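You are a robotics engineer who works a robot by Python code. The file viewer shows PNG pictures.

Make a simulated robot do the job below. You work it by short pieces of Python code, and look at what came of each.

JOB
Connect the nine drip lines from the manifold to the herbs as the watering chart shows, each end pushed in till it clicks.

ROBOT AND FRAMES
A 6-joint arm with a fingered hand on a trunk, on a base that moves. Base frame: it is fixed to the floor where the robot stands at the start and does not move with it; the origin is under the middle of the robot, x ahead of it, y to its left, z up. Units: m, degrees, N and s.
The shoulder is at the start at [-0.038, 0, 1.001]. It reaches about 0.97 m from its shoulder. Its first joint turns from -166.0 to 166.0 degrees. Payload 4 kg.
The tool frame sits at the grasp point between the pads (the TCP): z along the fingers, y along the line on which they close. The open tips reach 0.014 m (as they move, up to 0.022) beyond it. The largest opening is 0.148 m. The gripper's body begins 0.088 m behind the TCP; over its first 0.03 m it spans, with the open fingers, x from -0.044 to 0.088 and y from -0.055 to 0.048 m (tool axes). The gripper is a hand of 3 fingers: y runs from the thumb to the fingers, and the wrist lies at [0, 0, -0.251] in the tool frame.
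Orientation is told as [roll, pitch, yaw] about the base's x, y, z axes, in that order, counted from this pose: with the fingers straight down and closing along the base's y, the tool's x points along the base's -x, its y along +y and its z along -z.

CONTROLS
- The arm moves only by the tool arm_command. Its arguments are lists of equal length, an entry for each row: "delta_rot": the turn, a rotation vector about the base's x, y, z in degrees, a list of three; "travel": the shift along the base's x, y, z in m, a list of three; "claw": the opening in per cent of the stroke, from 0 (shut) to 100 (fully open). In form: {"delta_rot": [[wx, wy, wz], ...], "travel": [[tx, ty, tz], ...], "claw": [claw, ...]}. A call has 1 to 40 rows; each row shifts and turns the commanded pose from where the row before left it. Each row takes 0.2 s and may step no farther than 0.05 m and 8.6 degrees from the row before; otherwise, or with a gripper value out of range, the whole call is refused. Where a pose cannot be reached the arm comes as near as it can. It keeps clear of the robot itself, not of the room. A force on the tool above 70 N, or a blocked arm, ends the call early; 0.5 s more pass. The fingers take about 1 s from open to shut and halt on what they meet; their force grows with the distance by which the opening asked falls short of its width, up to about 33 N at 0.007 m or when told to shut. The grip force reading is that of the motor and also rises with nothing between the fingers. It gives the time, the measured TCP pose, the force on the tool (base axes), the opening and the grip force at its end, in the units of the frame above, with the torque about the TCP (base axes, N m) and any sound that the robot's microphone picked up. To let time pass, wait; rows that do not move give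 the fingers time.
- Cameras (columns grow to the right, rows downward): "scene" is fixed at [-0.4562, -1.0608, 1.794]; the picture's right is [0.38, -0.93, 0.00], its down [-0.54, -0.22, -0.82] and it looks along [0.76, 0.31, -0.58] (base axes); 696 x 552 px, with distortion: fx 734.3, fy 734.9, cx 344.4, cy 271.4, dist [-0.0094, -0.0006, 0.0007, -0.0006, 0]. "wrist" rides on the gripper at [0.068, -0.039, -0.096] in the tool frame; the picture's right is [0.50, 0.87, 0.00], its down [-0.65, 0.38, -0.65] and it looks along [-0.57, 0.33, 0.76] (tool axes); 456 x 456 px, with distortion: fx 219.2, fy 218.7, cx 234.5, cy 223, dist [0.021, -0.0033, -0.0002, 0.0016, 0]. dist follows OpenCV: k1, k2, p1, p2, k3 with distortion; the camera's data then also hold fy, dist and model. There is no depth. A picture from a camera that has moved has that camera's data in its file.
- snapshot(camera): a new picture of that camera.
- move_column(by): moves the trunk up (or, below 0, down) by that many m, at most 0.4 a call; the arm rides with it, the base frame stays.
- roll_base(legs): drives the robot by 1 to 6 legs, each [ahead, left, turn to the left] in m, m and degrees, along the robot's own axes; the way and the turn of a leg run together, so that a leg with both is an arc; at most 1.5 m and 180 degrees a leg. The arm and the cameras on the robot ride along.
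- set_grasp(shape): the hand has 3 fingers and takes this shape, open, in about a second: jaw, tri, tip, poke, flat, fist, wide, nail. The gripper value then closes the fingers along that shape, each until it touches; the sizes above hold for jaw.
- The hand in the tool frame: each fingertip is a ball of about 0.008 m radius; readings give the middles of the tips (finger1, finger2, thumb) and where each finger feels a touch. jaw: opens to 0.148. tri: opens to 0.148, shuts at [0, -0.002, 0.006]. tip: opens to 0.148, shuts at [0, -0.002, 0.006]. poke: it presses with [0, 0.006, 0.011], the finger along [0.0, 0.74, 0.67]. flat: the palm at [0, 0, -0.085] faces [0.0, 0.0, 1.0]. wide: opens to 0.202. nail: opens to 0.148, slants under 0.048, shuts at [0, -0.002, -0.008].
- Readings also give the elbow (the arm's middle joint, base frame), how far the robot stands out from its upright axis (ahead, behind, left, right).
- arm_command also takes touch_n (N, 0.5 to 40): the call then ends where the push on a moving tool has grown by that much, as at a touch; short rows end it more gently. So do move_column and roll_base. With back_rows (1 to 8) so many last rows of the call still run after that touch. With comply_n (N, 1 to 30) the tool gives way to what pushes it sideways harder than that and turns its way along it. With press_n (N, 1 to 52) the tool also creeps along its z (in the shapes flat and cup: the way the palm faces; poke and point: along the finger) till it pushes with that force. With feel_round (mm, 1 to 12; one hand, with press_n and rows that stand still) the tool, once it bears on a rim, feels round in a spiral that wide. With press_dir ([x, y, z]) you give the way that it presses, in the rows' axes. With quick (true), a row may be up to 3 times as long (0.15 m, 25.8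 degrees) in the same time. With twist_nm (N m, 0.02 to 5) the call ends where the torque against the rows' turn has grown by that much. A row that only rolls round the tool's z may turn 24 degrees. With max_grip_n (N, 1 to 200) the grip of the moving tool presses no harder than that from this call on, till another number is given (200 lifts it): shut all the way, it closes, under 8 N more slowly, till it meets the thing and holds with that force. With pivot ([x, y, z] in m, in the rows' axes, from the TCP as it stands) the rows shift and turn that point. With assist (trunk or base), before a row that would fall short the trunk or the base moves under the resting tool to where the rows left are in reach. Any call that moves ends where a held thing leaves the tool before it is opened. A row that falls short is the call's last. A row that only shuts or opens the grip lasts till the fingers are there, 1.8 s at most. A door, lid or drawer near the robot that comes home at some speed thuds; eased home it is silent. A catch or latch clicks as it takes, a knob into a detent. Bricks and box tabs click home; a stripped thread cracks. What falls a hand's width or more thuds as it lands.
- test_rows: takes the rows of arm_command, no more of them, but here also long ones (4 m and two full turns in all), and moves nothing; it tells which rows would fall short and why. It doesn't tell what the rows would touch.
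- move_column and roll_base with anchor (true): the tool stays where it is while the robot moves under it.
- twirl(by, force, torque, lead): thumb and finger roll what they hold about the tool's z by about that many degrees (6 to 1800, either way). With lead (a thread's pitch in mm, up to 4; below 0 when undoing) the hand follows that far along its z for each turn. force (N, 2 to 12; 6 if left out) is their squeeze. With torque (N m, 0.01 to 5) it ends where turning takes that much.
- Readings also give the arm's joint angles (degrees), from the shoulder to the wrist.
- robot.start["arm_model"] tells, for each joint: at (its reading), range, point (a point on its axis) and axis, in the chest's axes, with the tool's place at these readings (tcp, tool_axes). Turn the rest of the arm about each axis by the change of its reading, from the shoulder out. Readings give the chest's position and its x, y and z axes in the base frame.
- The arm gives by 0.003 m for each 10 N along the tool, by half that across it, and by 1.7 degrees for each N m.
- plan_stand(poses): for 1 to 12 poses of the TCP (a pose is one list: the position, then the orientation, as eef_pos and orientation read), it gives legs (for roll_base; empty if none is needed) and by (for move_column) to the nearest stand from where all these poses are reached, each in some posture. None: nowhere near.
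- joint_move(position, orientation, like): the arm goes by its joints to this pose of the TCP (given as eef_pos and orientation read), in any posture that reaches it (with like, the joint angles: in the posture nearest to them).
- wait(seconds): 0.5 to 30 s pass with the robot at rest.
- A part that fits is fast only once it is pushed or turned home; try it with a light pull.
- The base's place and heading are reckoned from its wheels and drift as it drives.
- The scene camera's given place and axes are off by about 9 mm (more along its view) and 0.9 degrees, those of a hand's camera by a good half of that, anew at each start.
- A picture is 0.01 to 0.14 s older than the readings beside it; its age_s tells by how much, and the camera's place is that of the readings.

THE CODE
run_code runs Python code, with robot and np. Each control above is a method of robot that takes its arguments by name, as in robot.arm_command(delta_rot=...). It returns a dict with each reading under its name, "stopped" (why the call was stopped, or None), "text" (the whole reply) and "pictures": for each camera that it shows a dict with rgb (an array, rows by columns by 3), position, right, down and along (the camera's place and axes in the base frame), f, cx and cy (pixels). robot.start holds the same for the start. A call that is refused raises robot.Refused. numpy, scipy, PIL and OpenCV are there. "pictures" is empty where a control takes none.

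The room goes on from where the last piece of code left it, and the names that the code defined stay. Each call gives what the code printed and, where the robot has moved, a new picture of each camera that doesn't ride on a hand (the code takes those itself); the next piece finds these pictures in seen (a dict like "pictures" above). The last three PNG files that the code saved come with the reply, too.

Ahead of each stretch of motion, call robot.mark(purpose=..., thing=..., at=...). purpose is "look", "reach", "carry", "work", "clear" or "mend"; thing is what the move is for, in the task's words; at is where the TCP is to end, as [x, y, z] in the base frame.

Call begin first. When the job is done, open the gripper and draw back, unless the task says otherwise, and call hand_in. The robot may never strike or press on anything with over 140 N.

Request:
begin()

```text
The code runs in /workdir/runs/start0.
time: 0.0
eef_pos: [0.2884, -0.357, 1.1699]
orientation: [0.0, 0.1, 0.0]
ft_force: [0.3, 0.3, 0.2]
moment: [-0.03, 0.02, 0.0]
opening: 0.1481
gripper_force: 0.0
shape: jaw
fingertips: [[0.0711, 0.0409, 0.006], [-0.0719, 0.0404, 0.0058], [-0.0001, -0.0822, 0.0061]]
joint angles: [56.4, 9.6, 0.0, 67.6, 9.5, 96.3, -144.9]
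elbow: [0.0889, -0.0824, 1.3487]
trunk travel left (down, up): [-0.15, 0.167]
robot x, y, heading: [-0.0005, -0.0004, 0.0]
stands out: [0.371, 0.316, 0.364, 0.448]
chest position: [-0.0669, 0.0013, 1.0055]
chest axes: [[0.9806, 0.0, -0.196], [0.0, 1.0, 0.0], [0.196, 0.0, 0.9806]]
at 0 s; pictures: scene
```

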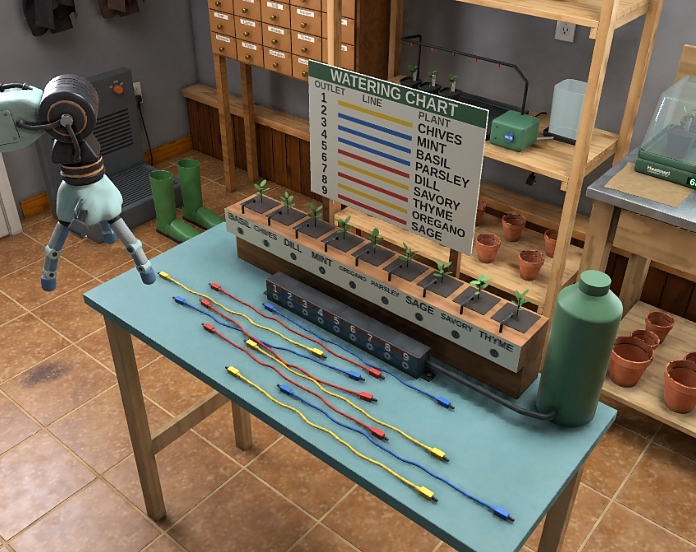

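```python
import numpy as np, cv2, json
from PIL import Image
print({k:(v if k!='pictures' else None) for k,v in robot.start.items()})
p=robot.start['pictures']['scene']
print({k:v for k,v in p.items() if k!='rgb'})
im=p['rgb']
Image.fromarray(im).resize((696*2,552*2),Image.LANCZOS).save('s0.png')
Image.fromarray(im[50:270,290:510]).resize((1100,1100),Image.LANCZOS).save('chart.png')
w=robot.snapshot(camera='wrist')
print(w.keys())
```

```text
{'stopped': None, 'text': 'time: 0.0\neef_pos: [0.2884, -0.357, 1.1699]\norientation: [0.0, 0.1, 0.0]\nft_force: [0.3, 0.3, 0.2]\nmoment: [-0.03, 0.02, 0.0]\nopening: 0.1481\ngripper_force: 0.0\nshape: jaw\nfingertips: [[0.0711, 0.0409, 0.006], [-0.0719, 0.0404, 0.0058], [-0.0001, -0.0822, 0.0061]]\njoint angles: [56.4, 9.6, 0.0, 67.6, 9.5, 96.3, -144.9]\nelbow: [0.0889, -0.0824, 1.3487]\ntrunk travel left (down, up): [-0.15, 0.167]\nrobot x, y, heading: [-0.0005, -0.0004, 0.0]\nstands out: [0.371, 0.316, 0.364, 0.448]\nchest position: [-0.0669, 0.0013, 1.0055]\nchest axes: [[0.9806, 0.0, -0.196], [0.0, 1.0, 0.0], [0.196, 0.0, 0.9806]]', 'time': 0.0, 'eef_pos': [0.2884, -0.357, 1.1699], 'orientation': [0.0, 0.1, 0.0], 'ft_force': [0.3, 0.3, 0.2], 'moment': [-0.03, 0.02, 0.0], 'opening': 0.1481, 'gripper_force': 0.0, 'shape': 'jaw', 'fingertips': [[0.0711, 0.0409, 0.006], [-0.0719, 0.0404, 0.0058], [-0.0001, -0.0822, 0.0061]], 'joint angles': [56.4, 9.6, 0.0, 67.6, 9.5, 96.3, -144.9], 'elbow': [0.0889, -0.0824, 1.3487], 'trunk travel left (down, up)': [-0.15, 0.167], 'robot x, y, heading': [-0.0005, -0.0004, 0.0], 'stands out': [0.371, 0.316, 0.364, 0.448], 'chest position': [-0.0669, 0.0013, 1.0055], 'chest axes': [[0.9806, 0.0, -0.196], [0.0, 1.0, 0.0], [0.196, 0.0, 0.9806]], 'pictures': None, 'arm_model': {'at': [56.43, 9.65, 0.0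, 67.61, 9.48, 96.33, -144.87], 'range': [[-164.0, 164.0], [-84.0, 118.0], [0.0, 0.0], [2.0, 147.0], [-164.0, 164.0], [-115.0, 115.0], [-172.0, 172.0]], 'point': [[0.03, 0.0, -0.1675], [0.03, 0.0, 0.0], [0.0404, -0.0157, 0.1107], [0.0854, -0.0835, 0.3627], [0.1404, -0.1664, 0.4242], [0.2672, -0.3574, 0.476], [0.2809, -0.3574, 0.4074]], 'axis': [[0.0, 0.0, -1.0], [0.8332, 0.5529, 0.0], [0.0, 0.0, 0.0], [0.8332, 0.5529, 0.0], [0.5393, -0.8127, 0.2205], [0.8018, 0.5756, 0.1606], [0.1965, 0.0, -0.9805]], 'slides': [False, False, False, False, False, False, False], 'tcp': [0.3164, -0.3574, 0.2302], 'tool_axes': [[-0.9805, -0.0001, -0.1965], [-0.0001, 1.0, 0.0], [0.1965, 0.0, -0.9805]]}}
{'position': array([-0.4562, -1.0608,  1.794 ]), 'right': array([ 0.3777, -0.9259,  0.    ]), 'down': array([-0.5351, -0.2183, -0.8161]), 'along': array([ 0.7557,  0.3082, -0.5779]), 'f': 734.3, 'cx': 344.4, 'cy': 271.4, 'fy': 734.9, 'dist': array([-0.0094, -0.0006,  0.0007, -0.0006,  0.    ]), 'model': 'radial', 'age_s': 0.031}
dict_keys(['stopped', 'text', 'taken', 'pictures'])
at 0 s; pictures: s0.png, chart.png
```

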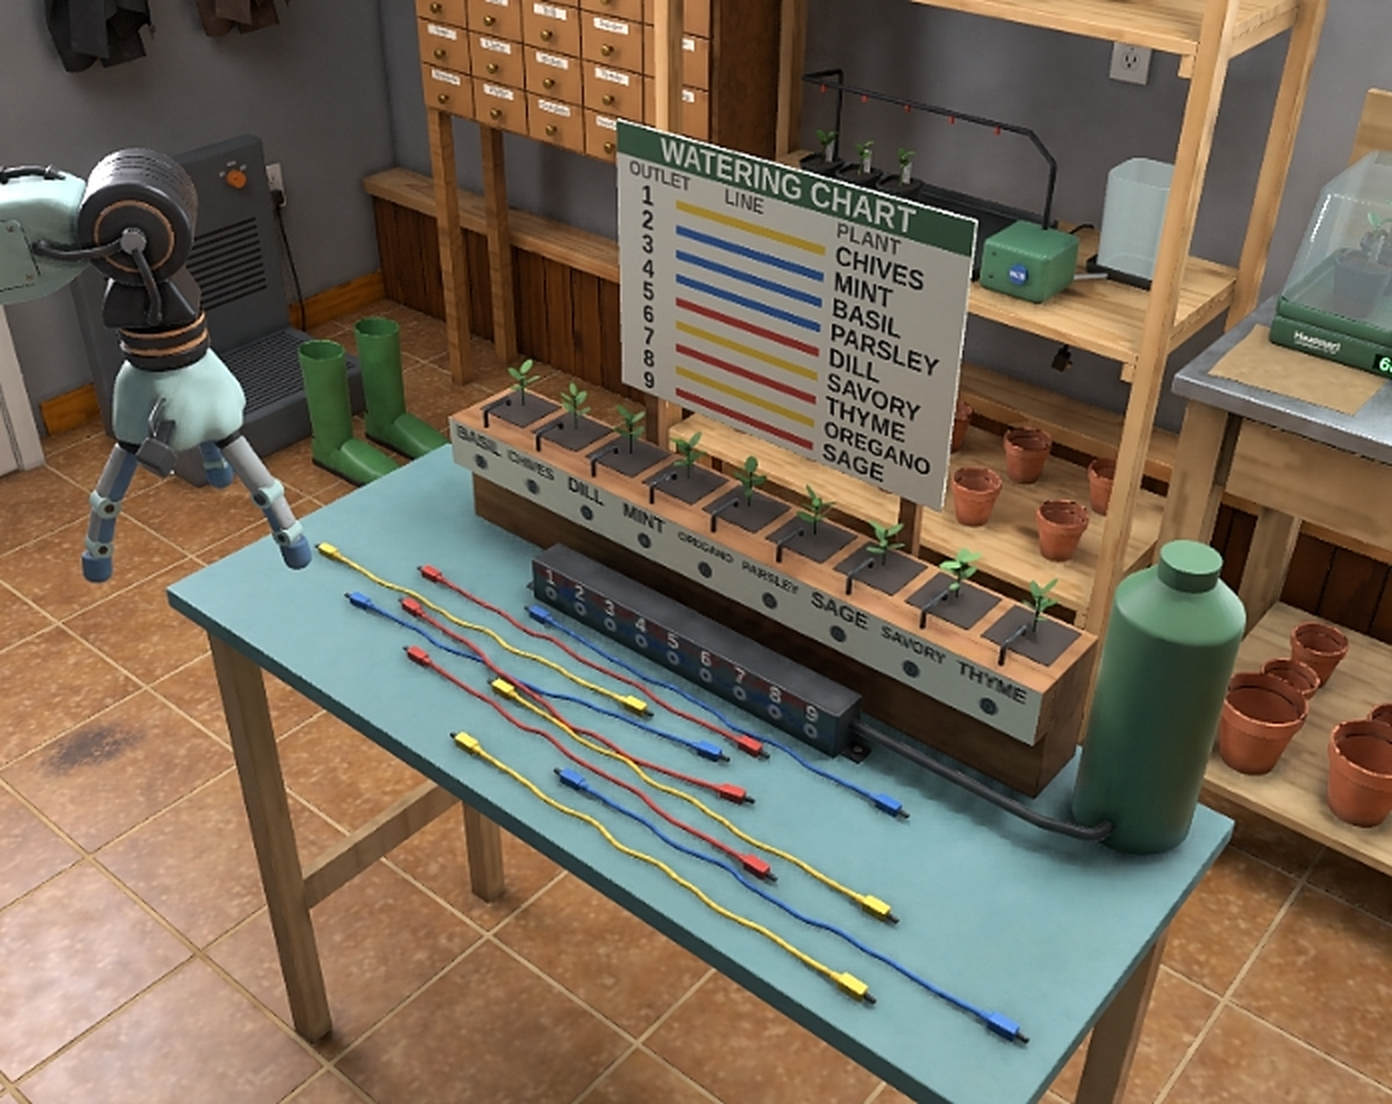

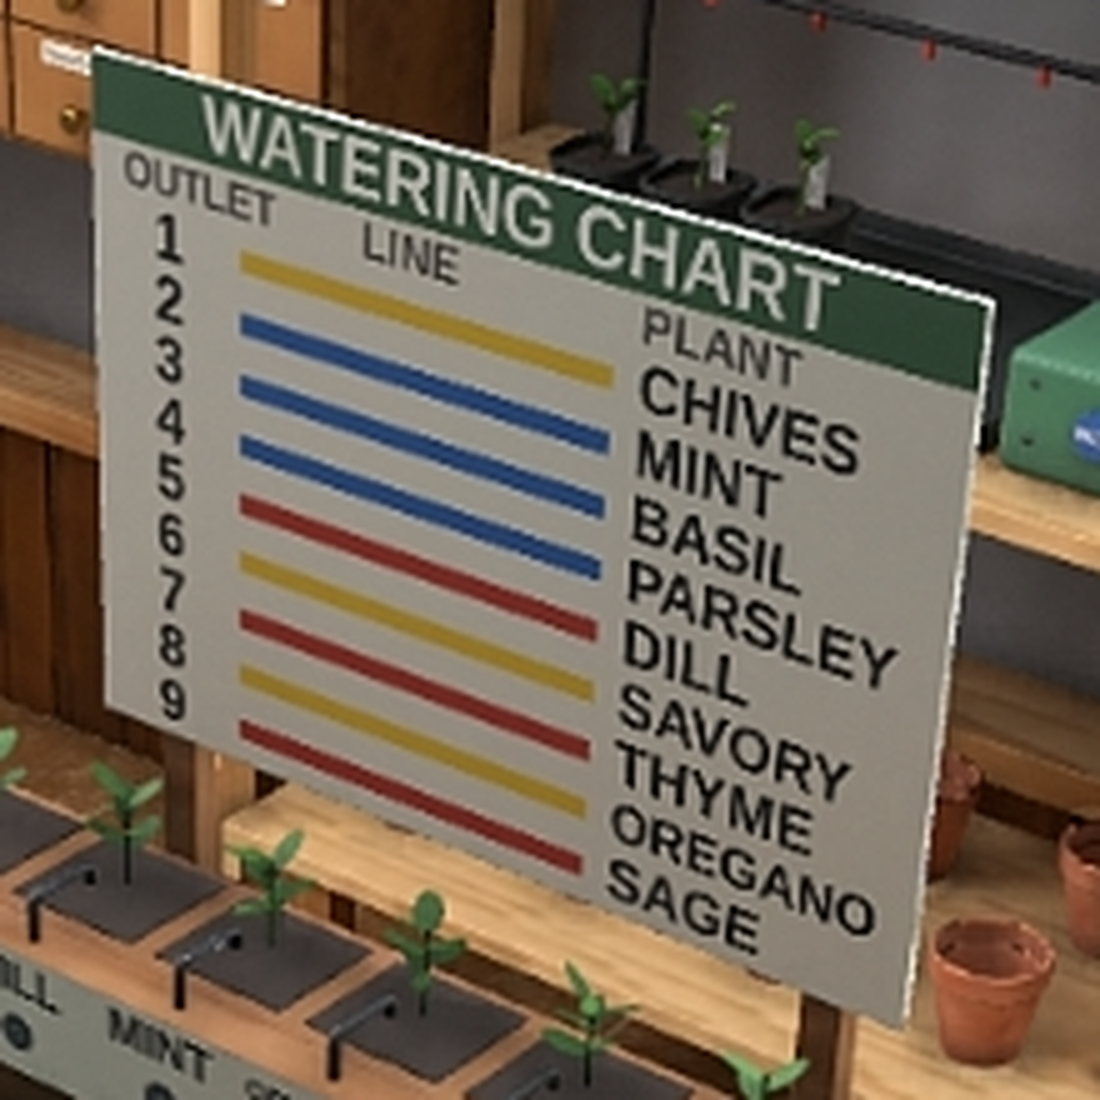

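```python
W0=w['pictures']['wrist']
print({k:v for k,v in W0.items() if k!='rgb'})
Image.fromarray(W0['rgb']).resize((1140,1140),Image.LANCZOS).save('w0.png')
acc=[]
for i in range(12):
    acc.append(robot.snapshot(camera='scene')['pictures']['scene']['rgb'].astype(float))
print(np.std(acc,axis=0).mean())
S0=dict(p); S0['rgb']=np.mean(acc,axis=0).round().astype(np.uint8)
def crop(im,x0,y0,x1,y1,s,fn,gam=1.0):
    a=im[y0:y1,x0:x1]
    if gam!=1: a=(255*(a/255.)**gam).astype(np.uint8)
    Image.fromarray(a).resize(((x1-x0)*s,(y1-y0)*s),Image.BICUBIC).save(fn)
crop(S0['rgb'],215,170,565,410,4,'a.png',0.75)
crop(S0['rgb'],145,255,525,535,4,'b.png')
```

```text
{'position': array([ 0.2204, -0.397 ,  1.2661]), 'right': array([-5.002e-01,  8.659e-01, -4.000e-04]), 'down': array([0.6551, 0.3787, 0.6537]), 'along': array([ 0.5662,  0.3268, -0.7567]), 'f': 219.2, 'cx': 234.5, 'cy': 223.0, 'fy': 218.7, 'dist': array([ 0.021 , -0.0033, -0.0002,  0.0016,  0.    ]), 'model': 'radial', 'age_s': 0.04}
0.7526185742800383
at 0 s; pictures: w0.png, a.png, b.png
```

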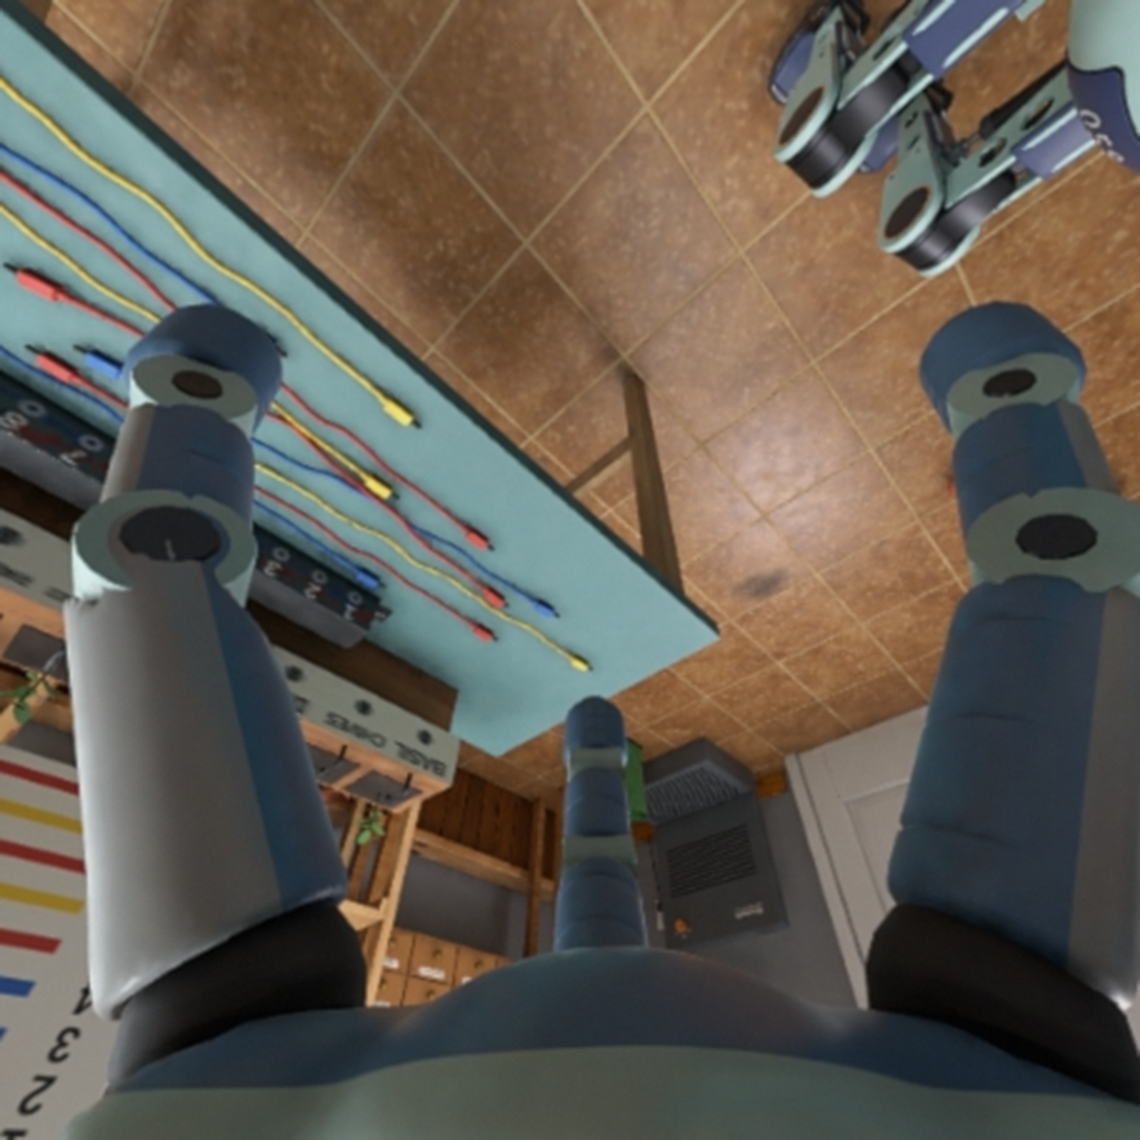

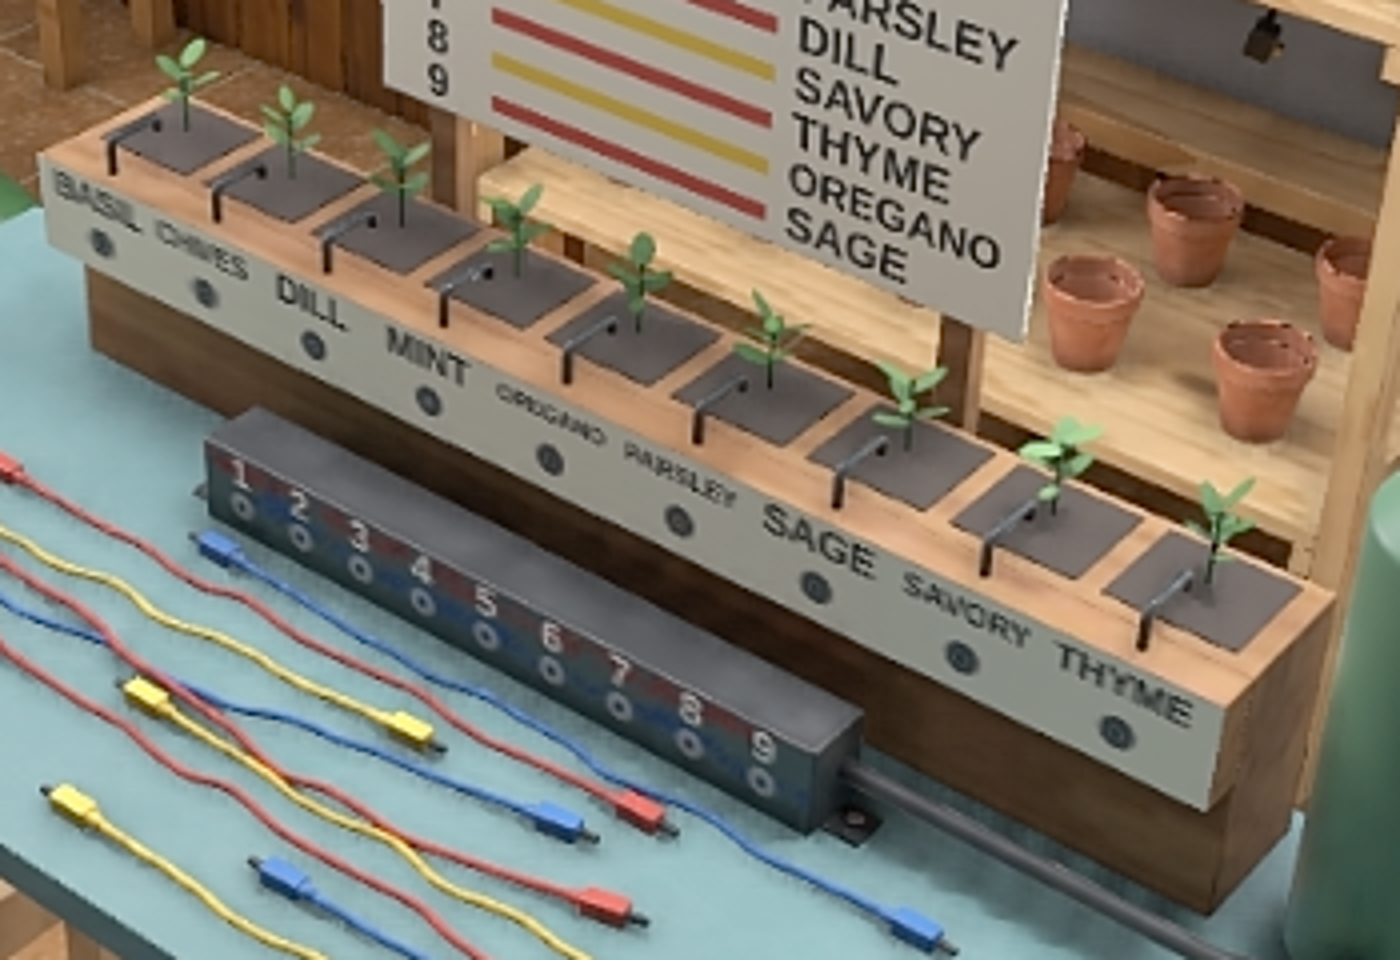

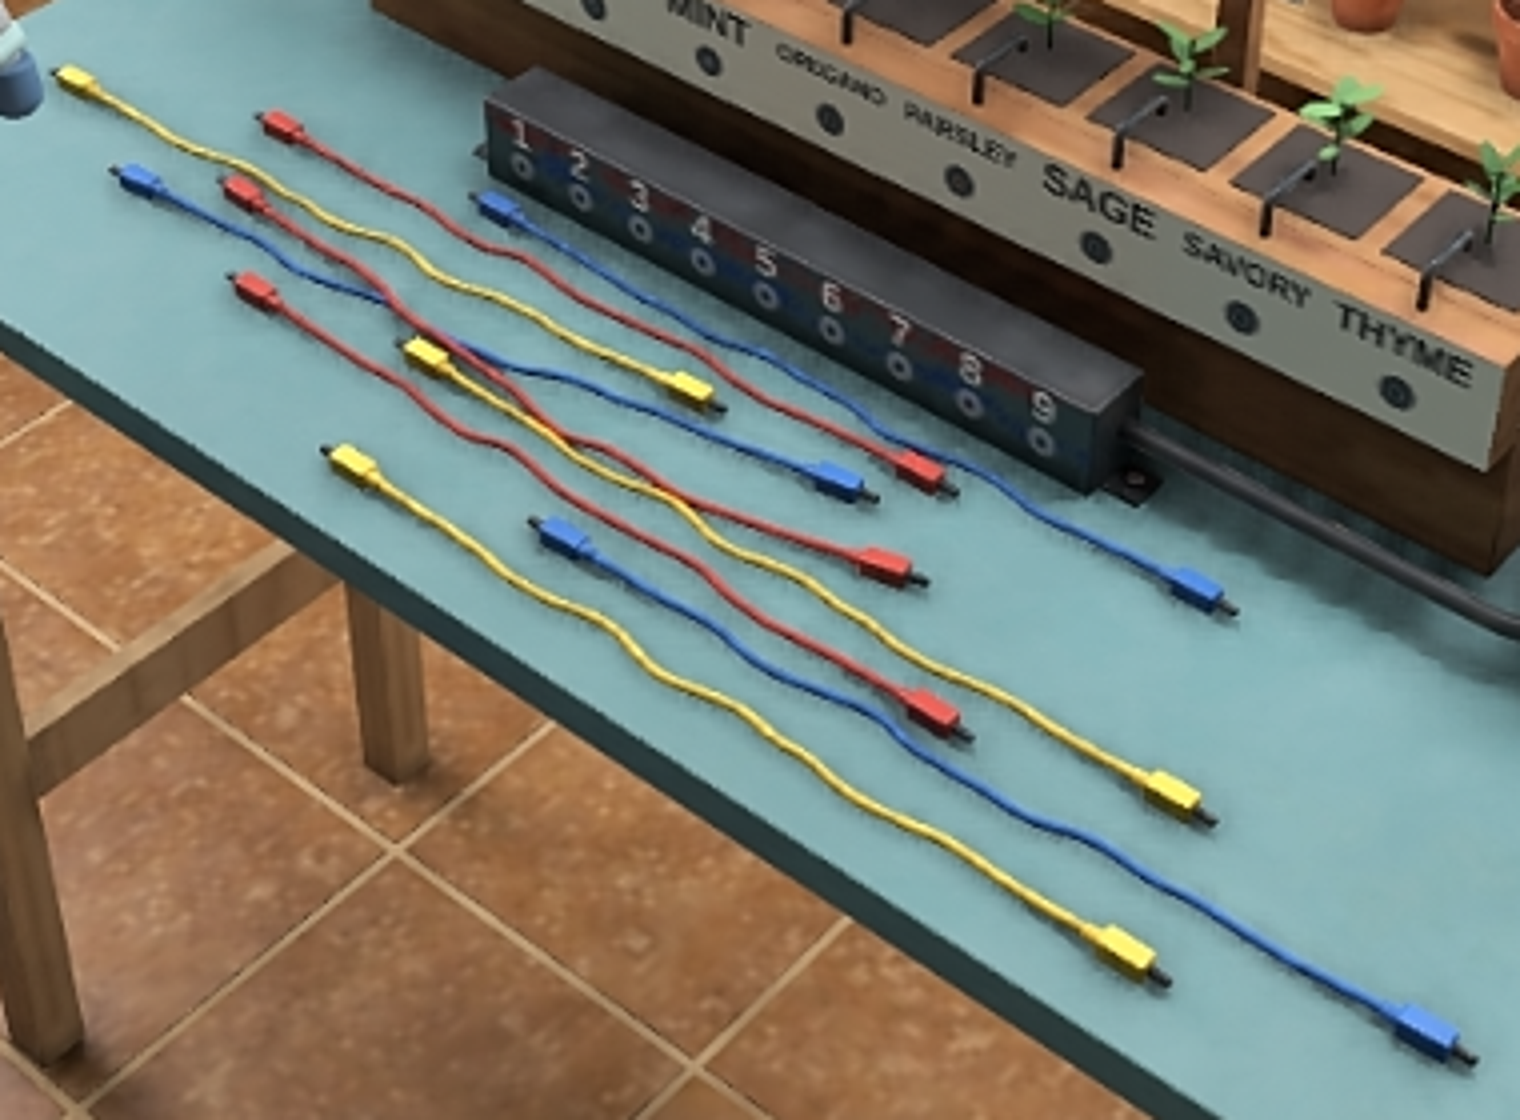

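```python
from scipy.spatial.transform import Rotation as Rot
from scipy.optimize import least_squares
np.set_printoptions(precision=4,suppress=True,linewidth=160)
def K(c): return np.array([[c['f'],0,c['cx']],[0,c['fy'],c['cy']],[0,0,1.]])
def Rc(c):
    M=np.array([c['right'],c['down'],c['along']],float).T
    U,_,Vt=np.linalg.svd(M); return U@Vt
def ray(c,uv):
    n=cv2.undistortPoints(np.array([[uv]],float),K(c),np.array(c['dist'],float))[0,0]
    d=Rc(c)@np.array([n[0],n[1],1.]); return np.array(c['position'],float),d/np.linalg.norm(d)
def proj(c,P):
    P=np.atleast_2d(np.array(P,float)); q=(P-np.array(c['position']))@Rc(c)
    uv,_=cv2.projectPoints(q,np.zeros(3),np.zeros(3),K(c),np.array(c['dist'],float)); return uv[:,0]
def onplane(c,uv,val,ax=2):
    o,d=ray(c,uv); return o+d*(val-o[ax])/d[ax]
def tri(obs):
    A=np.zeros((3,3));b=np.zeros(3);rs=[]
    for c,uv in obs:
        o,d=ray(c,uv);M=np.eye(3)-np.outer(d,d);A+=M;b+=M@o;rs.append((o,M))
    P=np.linalg.solve(A,b); return P,[float(np.linalg.norm(M@(P-o))) for o,M in rs]
def a_(x,y): return (215+(x+.5)/4-.5,170+(y+.5)/4-.5)
def b_(x,y): return (145+(x+.5)/4-.5,255+(y+.5)/4-.5)
def w_(x,y): return ((x+.5)/2.5-.5,(y+.5)/2.5-.5)
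def s2(x,y): return ((x+.5)/2-.5,(y+.5)/2-.5)
pairs={'tabNL':(s2(167,589),w_(719,632)),'tabFL':(s2(449,444),w_(498,755)),
'Y1L':(b_(75,80),w_(578,662)),'B1L':(b_(138,180),w_(544,608)),'R1L':(b_(281,127),w_(483,633)),'R2L':(b_(241,192),w_(493,598)),'R3L':(b_(255,288),w_(477,538)),
'Y2L':(b_(425,354),w_(377,486)),'Y3L':(b_(352,463),w_(399,411)),'B2L':(b_(497,207),w_(367,579)),'R2R':(b_(885,567),w_(38,284)),'R1R':(b_(920,470),w_(58,367)),'B1R':(b_(838,481),w_(104,362)),
'basil':(a_(102,243),w_(425,737)),'chives':(a_(204,293),w_(364,707)),'dill':(a_(313,346),w_(295,674)),'m1':(a_(241,506),w_(356,597)),'m2':(a_(300,537),w_(320,577)),'m3':(a_(360,569),w_(281,555)),'m7':(a_(619,706),w_(89,443)),'m8':(a_(689,743),w_(33,409))}
for k,(u,v) in pairs.items():
    print(k,*tri([(S0,u),(W0,v)]))
```

```text
tabNL [0.7798 0.2227 0.563 ] [0.00436815630352781, 0.004368156303527872]
tabFL [ 0.9765 -0.1265  0.794 ] [0.023255118073738954, 0.023255118073739065]
Y1L [ 0.7453 -0.0991  0.7631] [0.020542811880087466, 0.020542811880087577]
B1L [ 0.6921 -0.1785  0.7439] [0.019549429888492918, 0.019549429888493203]
R1L [ 0.7486 -0.2416  0.7671] [0.022038054450039837, 0.022038054450039937]
R2L [ 0.6899 -0.2515  0.7605] [0.02107209875181237, 0.021072098751812252]
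R3L [ 0.6206 -0.3027  0.7521] [0.0181465513640936, 0.018146551364093585]
Y2L [ 0.5955 -0.4244  0.7652] [0.019179245231447657, 0.01917924523144771]
Y3L [ 0.5081 -0.4293  0.7579] [0.01692464033398878, 0.016924640333988772]
B2L [ 0.7226 -0.4     0.7719] [0.022002132970693183, 0.02200213297069313]
R2R [ 0.5348 -0.7122  0.7714] [0.019955297648880294, 0.019955297648880183]
R1R [ 0.6067 -0.7025  0.7713] [0.019929295968737475, 0.01992929596873745]
B1R [ 0.5817 -0.6677  0.7718] [0.019252676777180556, 0.019252676777180563]
basil [ 0.8125 -0.277   0.8959] [0.021055131355591006, 0.021055131355591127]
chives [ 0.7971 -0.3534  0.8892] [0.02109495372695232, 0.021094953726952435]
dill [ 0.7802 -0.4321  0.8837] [0.021595319164224296, 0.021595319164224407]
m1 [ 0.7439 -0.4041  0.7866] [0.020945909111704544, 0.020945909111704623]
m2 [ 0.7317 -0.448   0.7862] [0.02141724008556113, 0.021417240085561128]
m3 [ 0.7179 -0.4923  0.7868] [0.021761142681772903, 0.021761142681772795]
m7 [ 0.6602 -0.6695  0.7897] [0.021243980301232885, 0.02124398030123313]
m8 [ 0.6481 -0.7129  0.7877] [0.020767489787820816, 0.02076748978782076]
at 0 s; pictures: none, as the robot has not moved
```

```python
import time
acc=[robot.snapshot(camera='wrist')['pictures']['wrist']['rgb'].astype(float) for i in range(8)]
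W0=dict(W0); W0['rgb']=np.mean(acc,axis=0).round().astype(np.uint8)
crop(S0['rgb'],20,170,190,310,8,'a.png',0.8)
crop(S0['rgb'],400,430,530,535,10,'b.png')
crop(W0['rgb'],0,90,300,340,5,'w0.png',0.7)
R0=np.diag([-1.,1,-1])
def Rtool(ori): return Rot.from_euler('xyz',ori,degrees=True).as_matrix()@R0
st=robot.start
tips=np.array(st['eef_pos'])+np.array(st['fingertips'])@Rtool(st['orientation']).T
print(tips,proj(S0,tips),proj(W0,tips))
print((proj(S0,tips)-[20,170]+.5)*8,(proj(W0,tips)-[0,90]+.5)*5)
```

```text
[[ 0.2173 -0.3161  1.164 ]
 [ 0.3603 -0.3166  1.164 ]
 [ 0.2885 -0.4392  1.1638]] [[ 54.7847 265.6149]
 [113.5645 219.7772]
 [151.2248 258.397 ]] [[391.0306 139.9733]
 [234.149  289.3248]
 [ 81.8768 140.3046]]
[[ 282.2776  768.9194]
 [ 752.5163  402.2176]
 [1053.7981  711.1757]] [[1957.6532  252.3664]
 [1173.2448  999.1238]
 [ 411.8839  254.0228]]
at 0 s; pictures: a.png, b.png, w0.png
```

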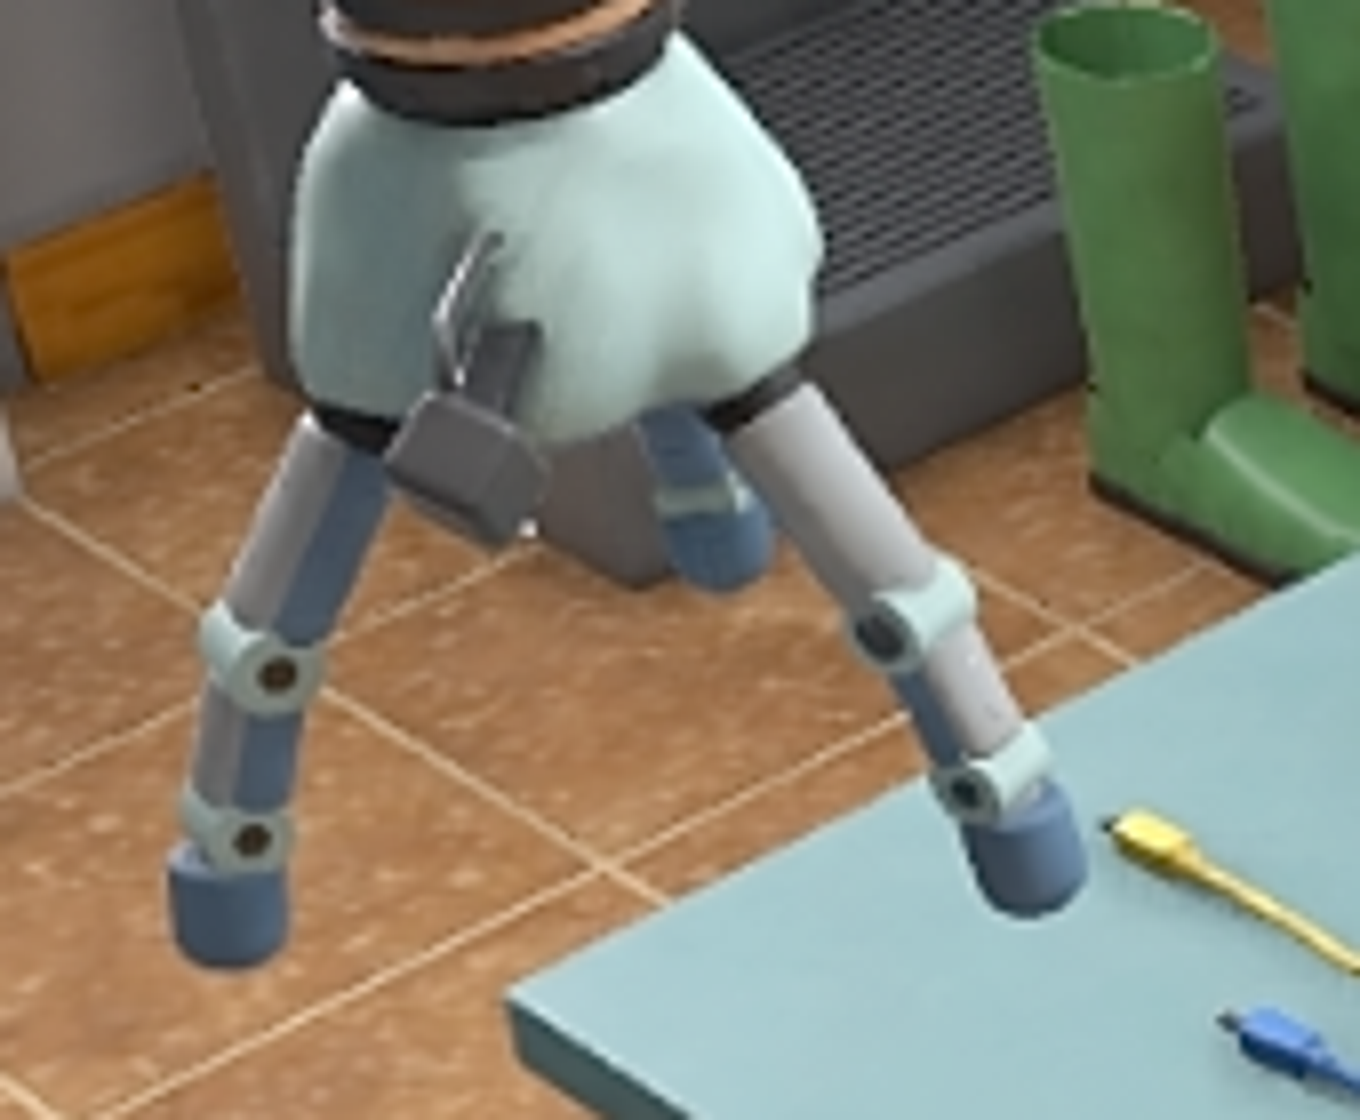

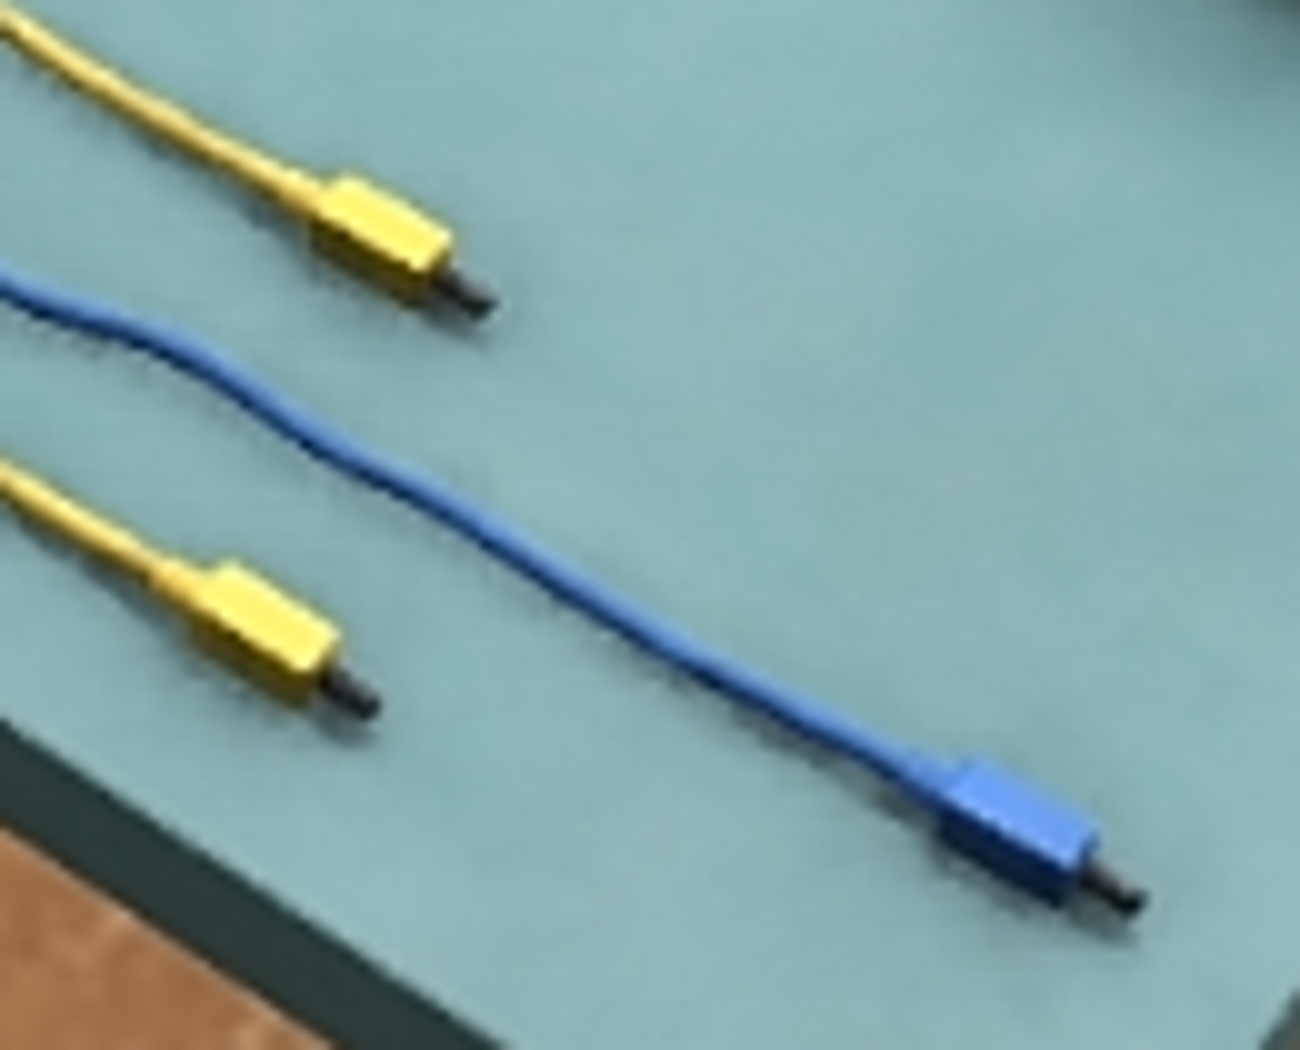

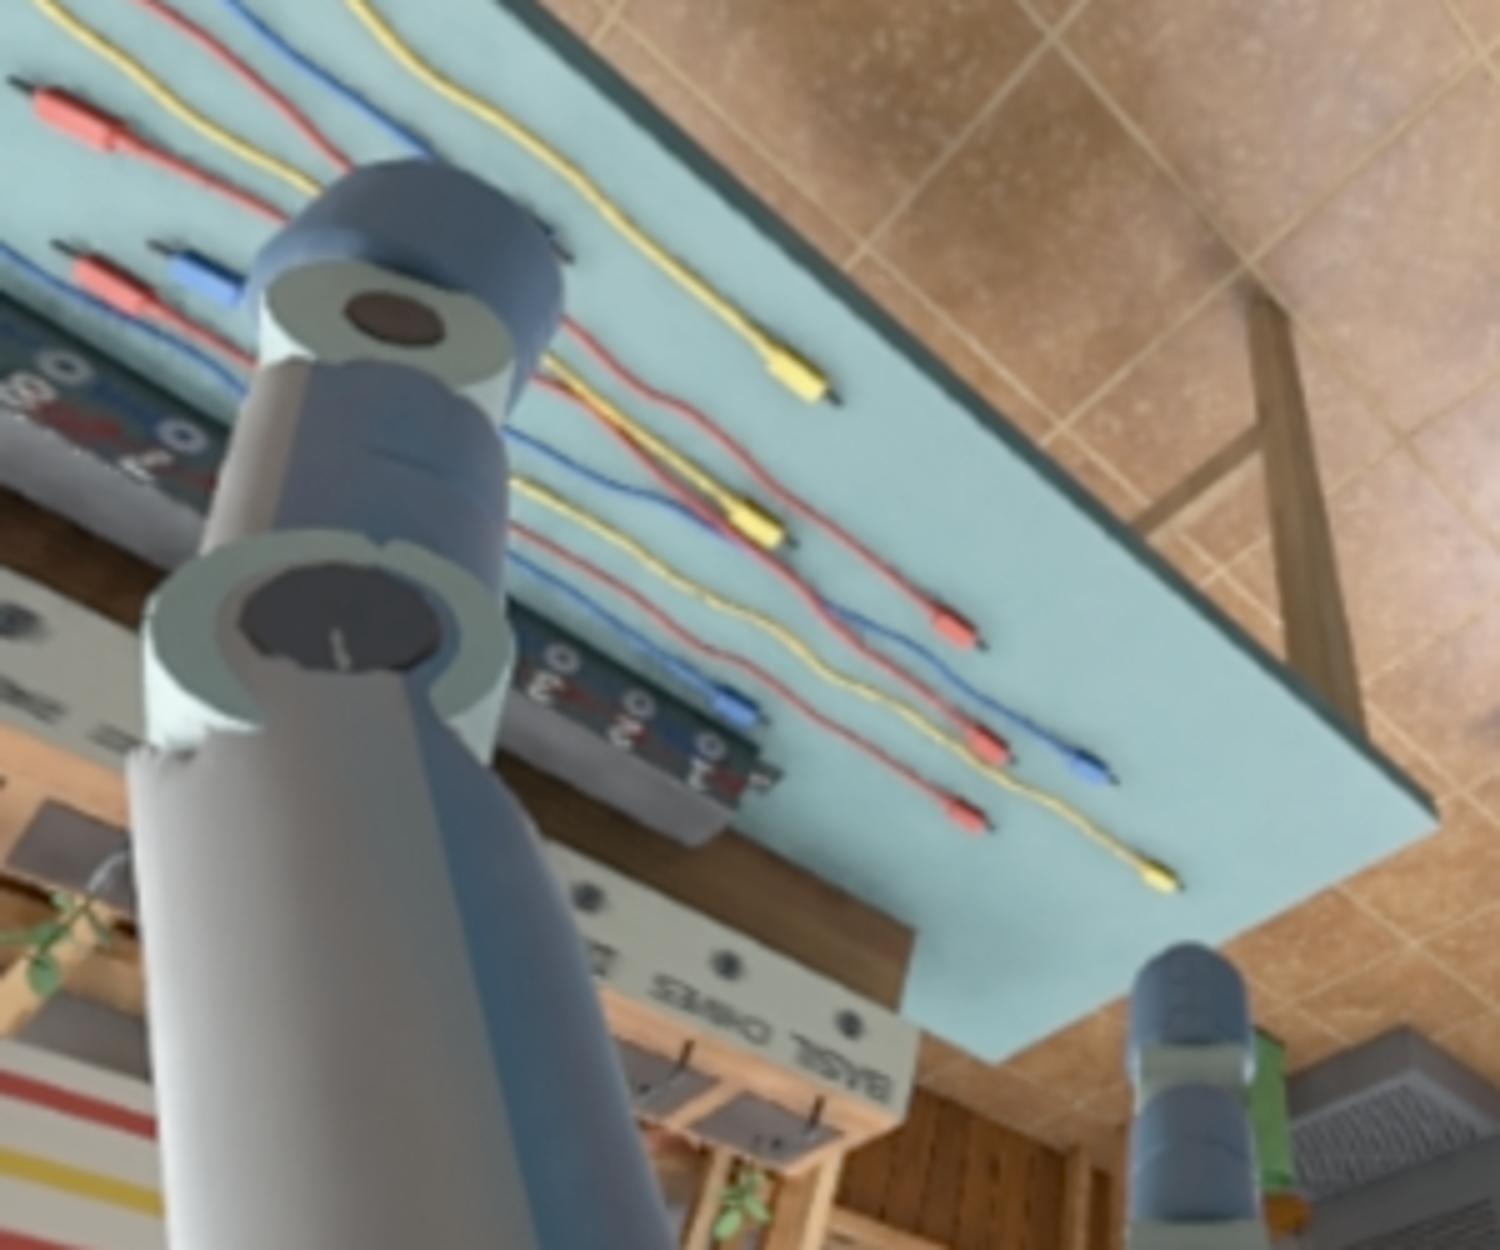

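```python
def adj(c,d):
    c=dict(c); R=Rc(c); c['position']=np.array(c['position'])+R@d[:3]; R=R@Rot.from_rotvec(d[3:]).as_matrix()
    c['right'],c['down'],c['along']=R.T; return c
def w5(x,y): return ((x+.5)/5-.5,90+(y+.5)/5-.5)
def f8(x,y): return (20+(x+.5)/8-.5,170+(y+.5)/8-.5)
plug={'Y1L':(b_(75,80),w5(1160,877)),'B1L':(b_(138,180),w5(1090,766)),'R1L':(b_(281,127),w5(966,814)),'R2L':(b_(241,192),w5(988,744)),'R3L':(b_(255,288),w5(956,626)),
'Y2L':(b_(425,354),w5(756,524)),'Y3L':(b_(352,463),w5(799,374)),'B2L':(b_(497,207),w5(735,706)),'R2R':(b_(885,567),w5(76,119)),'R1R':(b_(920,470),w5(112,283)),'B1R':(b_(838,481),w5(208,276))}
pl={0:(a_(102,243),w5(850,1023)),1:(a_(204,293),w5(727,963)),2:(a_(313,346),w5(589,897)),3:(a_(428,401),None),4:(a_(550,460),None),5:(a_(679,521),w5(16,622)),6:(a_(816,587),None),7:(a_(961,658),None),8:(a_(1116,732),None)}
mf={0:(a_(241,506),w5(711,745)),1:(a_(300,537),w5(639,703)),2:(a_(360,569),w5(562,659)),3:(a_(422,602),None),4:(a_(486,636),None),5:(a_(551,670),None),6:(a_(619,706),w5(182,436)),7:(a_(689,743),w5(65,367)),8:(a_(760,781),None)}
tipS=[f8(228,915),f8(718,540),f8(1026,862)]
def resid(x):
    S=adj(S0,x[:6]);W=adj(W0,x[6:12]);r=[]
    r+=list(x[:3]/0.008)+list(x[3:6]/0.012)+list(x[6:9]/0.004)+list(x[9:12]/0.007)
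    zt=x[12];yaw=x[13];u=np.array([np.sin(yaw),-np.cos(yaw),0])
    for i,(k,(a,b)) in enumerate(plug.items()):
        P=np.array([x[22+2*i],x[23+2*i],zt]); r+=list((proj(S,P)[0]-a)/.5)+list((proj(W,P)[0]-b)/.5)
    for D,o in((pl,14),(mf,18)):
        for i,(a,b) in D.items():
            P=x[o:o+3]+u*x[o+3]*i; r+=list((proj(S,P)[0]-a)/.3)
            if b: r+=list((proj(W,P)[0]-b)/.4)
    r+=list(((proj(S,tips)-tipS)/1.0).ravel())
    r+=list((proj(W,tips[1])[0]-w5(1190,995))/1.5)
    return np.array(r)
x0=np.r_[np.zeros(12),0.76,-0.25,0.81,-0.28,0.89,0.08,0.74,-0.40,0.787,0.046,np.ravel([tri([(S0,a),(W0,b)])[0][:2] for a,b in plug.values()])]
sol=least_squares(resid,x0);x=sol.x
cov=np.linalg.inv(sol.jac.T@sol.jac)
print(sol.cost,len(sol.fun));print(x[:22]);print(np.sqrt(np.diag(cov))[:22]);print(np.degrees(x[13]))
dS=x[:6].copy();dW=x[6:12].copy();S=adj(S0,dS)
zt=x[12]-0.007;yaw=x[13]
ef=np.array([np.cos(yaw),np.sin(yaw),0]);el=np.array([-np.sin(yaw),np.cos(yaw),0])
M5=x[18:21]-el*x[21]*4
def T(P): d=np.array(P)-M5; return np.array([d@ef,d@el,P[2]-zt])
print('M5',M5,'planter0',T(x[14:17]))
for n,uv in {'tabNL':s2(167,589),'tabFL':s2(449,444),'tabFR':s2(1233,820),'edge':s2(940,1070)}.items(): print(n,onplane(S,uv,zt),T(onplane(S,uv,zt)))
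def onface(c,uv,f):
    o,d=ray(c,uv); return o+d*((f-(o-M5)@ef)/(d@ef))
fp=T(x[14:17])[0]
for n,uv,f in [('man TL',a_(205,441),0),('man TR',a_(815,755),0),('man BR',a_(810,833),0),('pl TL',a_(38,153),fp),('pl TR',a_(1226,698),fp),('pl BR',a_(1208,808),fp)]: print(n,T(onface(S,uv,f)))
def b10(x,y): return (400+(x+.5)/10-.5,430+(y+.5)/10-.5)
for n,q in {'B3R':[(978,760),(1102,830),(1070,868),(945,800)],'Y3R':[(228,560),(342,635),(308,675),(192,602)],'Y2R':[(345,172),(455,238),(422,272),(312,207)]}.items():
    Q=np.array([onplane(S,b10(*p),zt+0.014) for p in q]); print(n,[round(float(np.linalg.norm(Q[i]-Q[i-1])),4) for i in range(4)])
print(np.linalg.norm(onplane(S,b10(1083,873),zt+.007)-onplane(S,b10(1137,905),zt+.007)))
```

```text
9.027514160732053 118
[-0.0014 -0.0073  0.0068  0.0208  0.0055 -0.0069 -0.002   0.0004 -0.0007  0.0014 -0.0009  0.0042  0.7979 -0.3057  0.848  -0.2693  0.8973  0.0858  0.7474
 -0.4082  0.8117  0.0454]
[0.0051 0.0041 0.0069 0.0038 0.0039 0.0043 0.0015 0.0017 0.0037 0.0042 0.0046 0.0047 0.0052 0.0056 0.0072 0.004  0.0048 0.0007 0.0065 0.0032 0.0053 0.0004]
-17.514563246841636
M5 [ 0.6928 -0.5814  0.8117] planter0 [0.0541 0.3444 0.1064]
tabNL [0.6067 0.0188 0.7909] [-0.2627  0.5465  0.    ]
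tabFL [ 1.0253 -0.1149  0.7909] [0.1768 0.545  0.    ]
tabFR [ 0.6951 -1.1644  0.7909] [ 0.1777 -0.5553  0.    ]
edge [ 0.3129 -0.9725  0.7909] [-0.2445 -0.4873  0.    ]
man TL [-0.      0.2083  0.0538]
man TR [-0.     -0.2121  0.0552]
man BR [ 0.     -0.2131  0.0044]
pl TL [0.0541 0.3941 0.1496]
pl TR [ 0.0541 -0.3927  0.1542]
pl BR [ 0.0541 -0.3939  0.0887]
B3R [0.0104, 0.0225, 0.0099, 0.0224]
Y3R [0.0111, 0.0235, 0.0105, 0.0234]
Y2R [0.0106, 0.0235, 0.0103, 0.0233]
0.009825184046292304
at 0 s; pictures: none, as the robot has not moved
```

```python
def TW(f,l,h): return M5*[1,1,0]+ef*f+el*l+np.array([0,0,zt+h])
def topview(c,h=0.006,fr=(-0.29,0.12),lr=(-0.56,0.56),s=1300,fn='top.png',grid=True,ret=False):
    fs=np.arange(fr[1],fr[0],-1/s);ls=np.arange(lr[1],lr[0],-1/s)
    L,F=np.meshgrid(ls,fs);P=(M5*[1,1,0])[None]+F.reshape(-1,1)*ef+L.reshape(-1,1)*el+[0,0,zt+h]
    uv=proj(c,P).reshape(len(fs),len(ls),2).astype(np.float32)
    o=cv2.remap(c['rgb'],uv[...,0],uv[...,1],cv2.INTER_CUBIC)
    if grid:
        for l in np.arange(np.ceil(lr[0]*10)/10,lr[1],0.1):
            u=int((lr[1]-l)*s);cv2.line(o,(u,0),(u,12),(255,255,255),1);cv2.putText(o,'%.1f'%l,(u-12,26),0,.45,(255,255,255),1)
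            for f in np.arange(np.ceil(fr[0]*10)/10,fr[1],0.1): cv2.drawMarker(o,(u,int((fr[1]-f)*s)),(255,255,255),0,7,1)
        for f in np.arange(np.ceil(fr[0]*10)/10,fr[1],0.1): cv2.putText(o,'%.1f'%f,(2,int((fr[1]-f)*s)+4),0,.45,(255,255,255),1)
    if fn: Image.fromarray(o).save(fn)
    if ret: return o
topview(S)
ends={'Y1L':(75,80),'Y1R':(690,388),'B1L':(138,180),'B1R':(838,481),'R1L':(281,127),'R1R':(920,470),'R2L':(241,192),'R2R':(885,567),'R3L':(255,288),'R3R':(932,710),'Y2L':(425,354),'Y2R':(1172,792),'Y3L':(352,463),'Y3R':(1126,952),'B2L':(497,207),'B2R':(1196,590),'B3L':(563,535),'B3R':(1426,1033)}
for k,v in ends.items(): print(k,T(onplane(S,b_(*v),zt+0.007))[:2])
```

```text
Y1L [-0.097   0.4603]
Y1R [-0.0712 -0.0087]
B1L [-0.1382  0.3527]
B1R [-0.0769 -0.1128]
R1L [-0.05    0.3298]
R1R [-0.0438 -0.1392]
R2L [-0.1079  0.2992]
R2R [-0.1099 -0.1689]
R3L [-0.1615  0.227 ]
R3R [-0.1694 -0.2432]
Y2L [-0.141   0.1164]
Y2R [-0.1395 -0.355 ]
Y3L [-0.2249  0.0829]
Y3R [-0.2255 -0.3892]
B2L [-0.024   0.1784]
B2R [-0.0258 -0.293 ]
B3L [-0.1943 -0.0344]
B3R [-0.1804 -0.5067]
at 0 s; pictures: top.png
```

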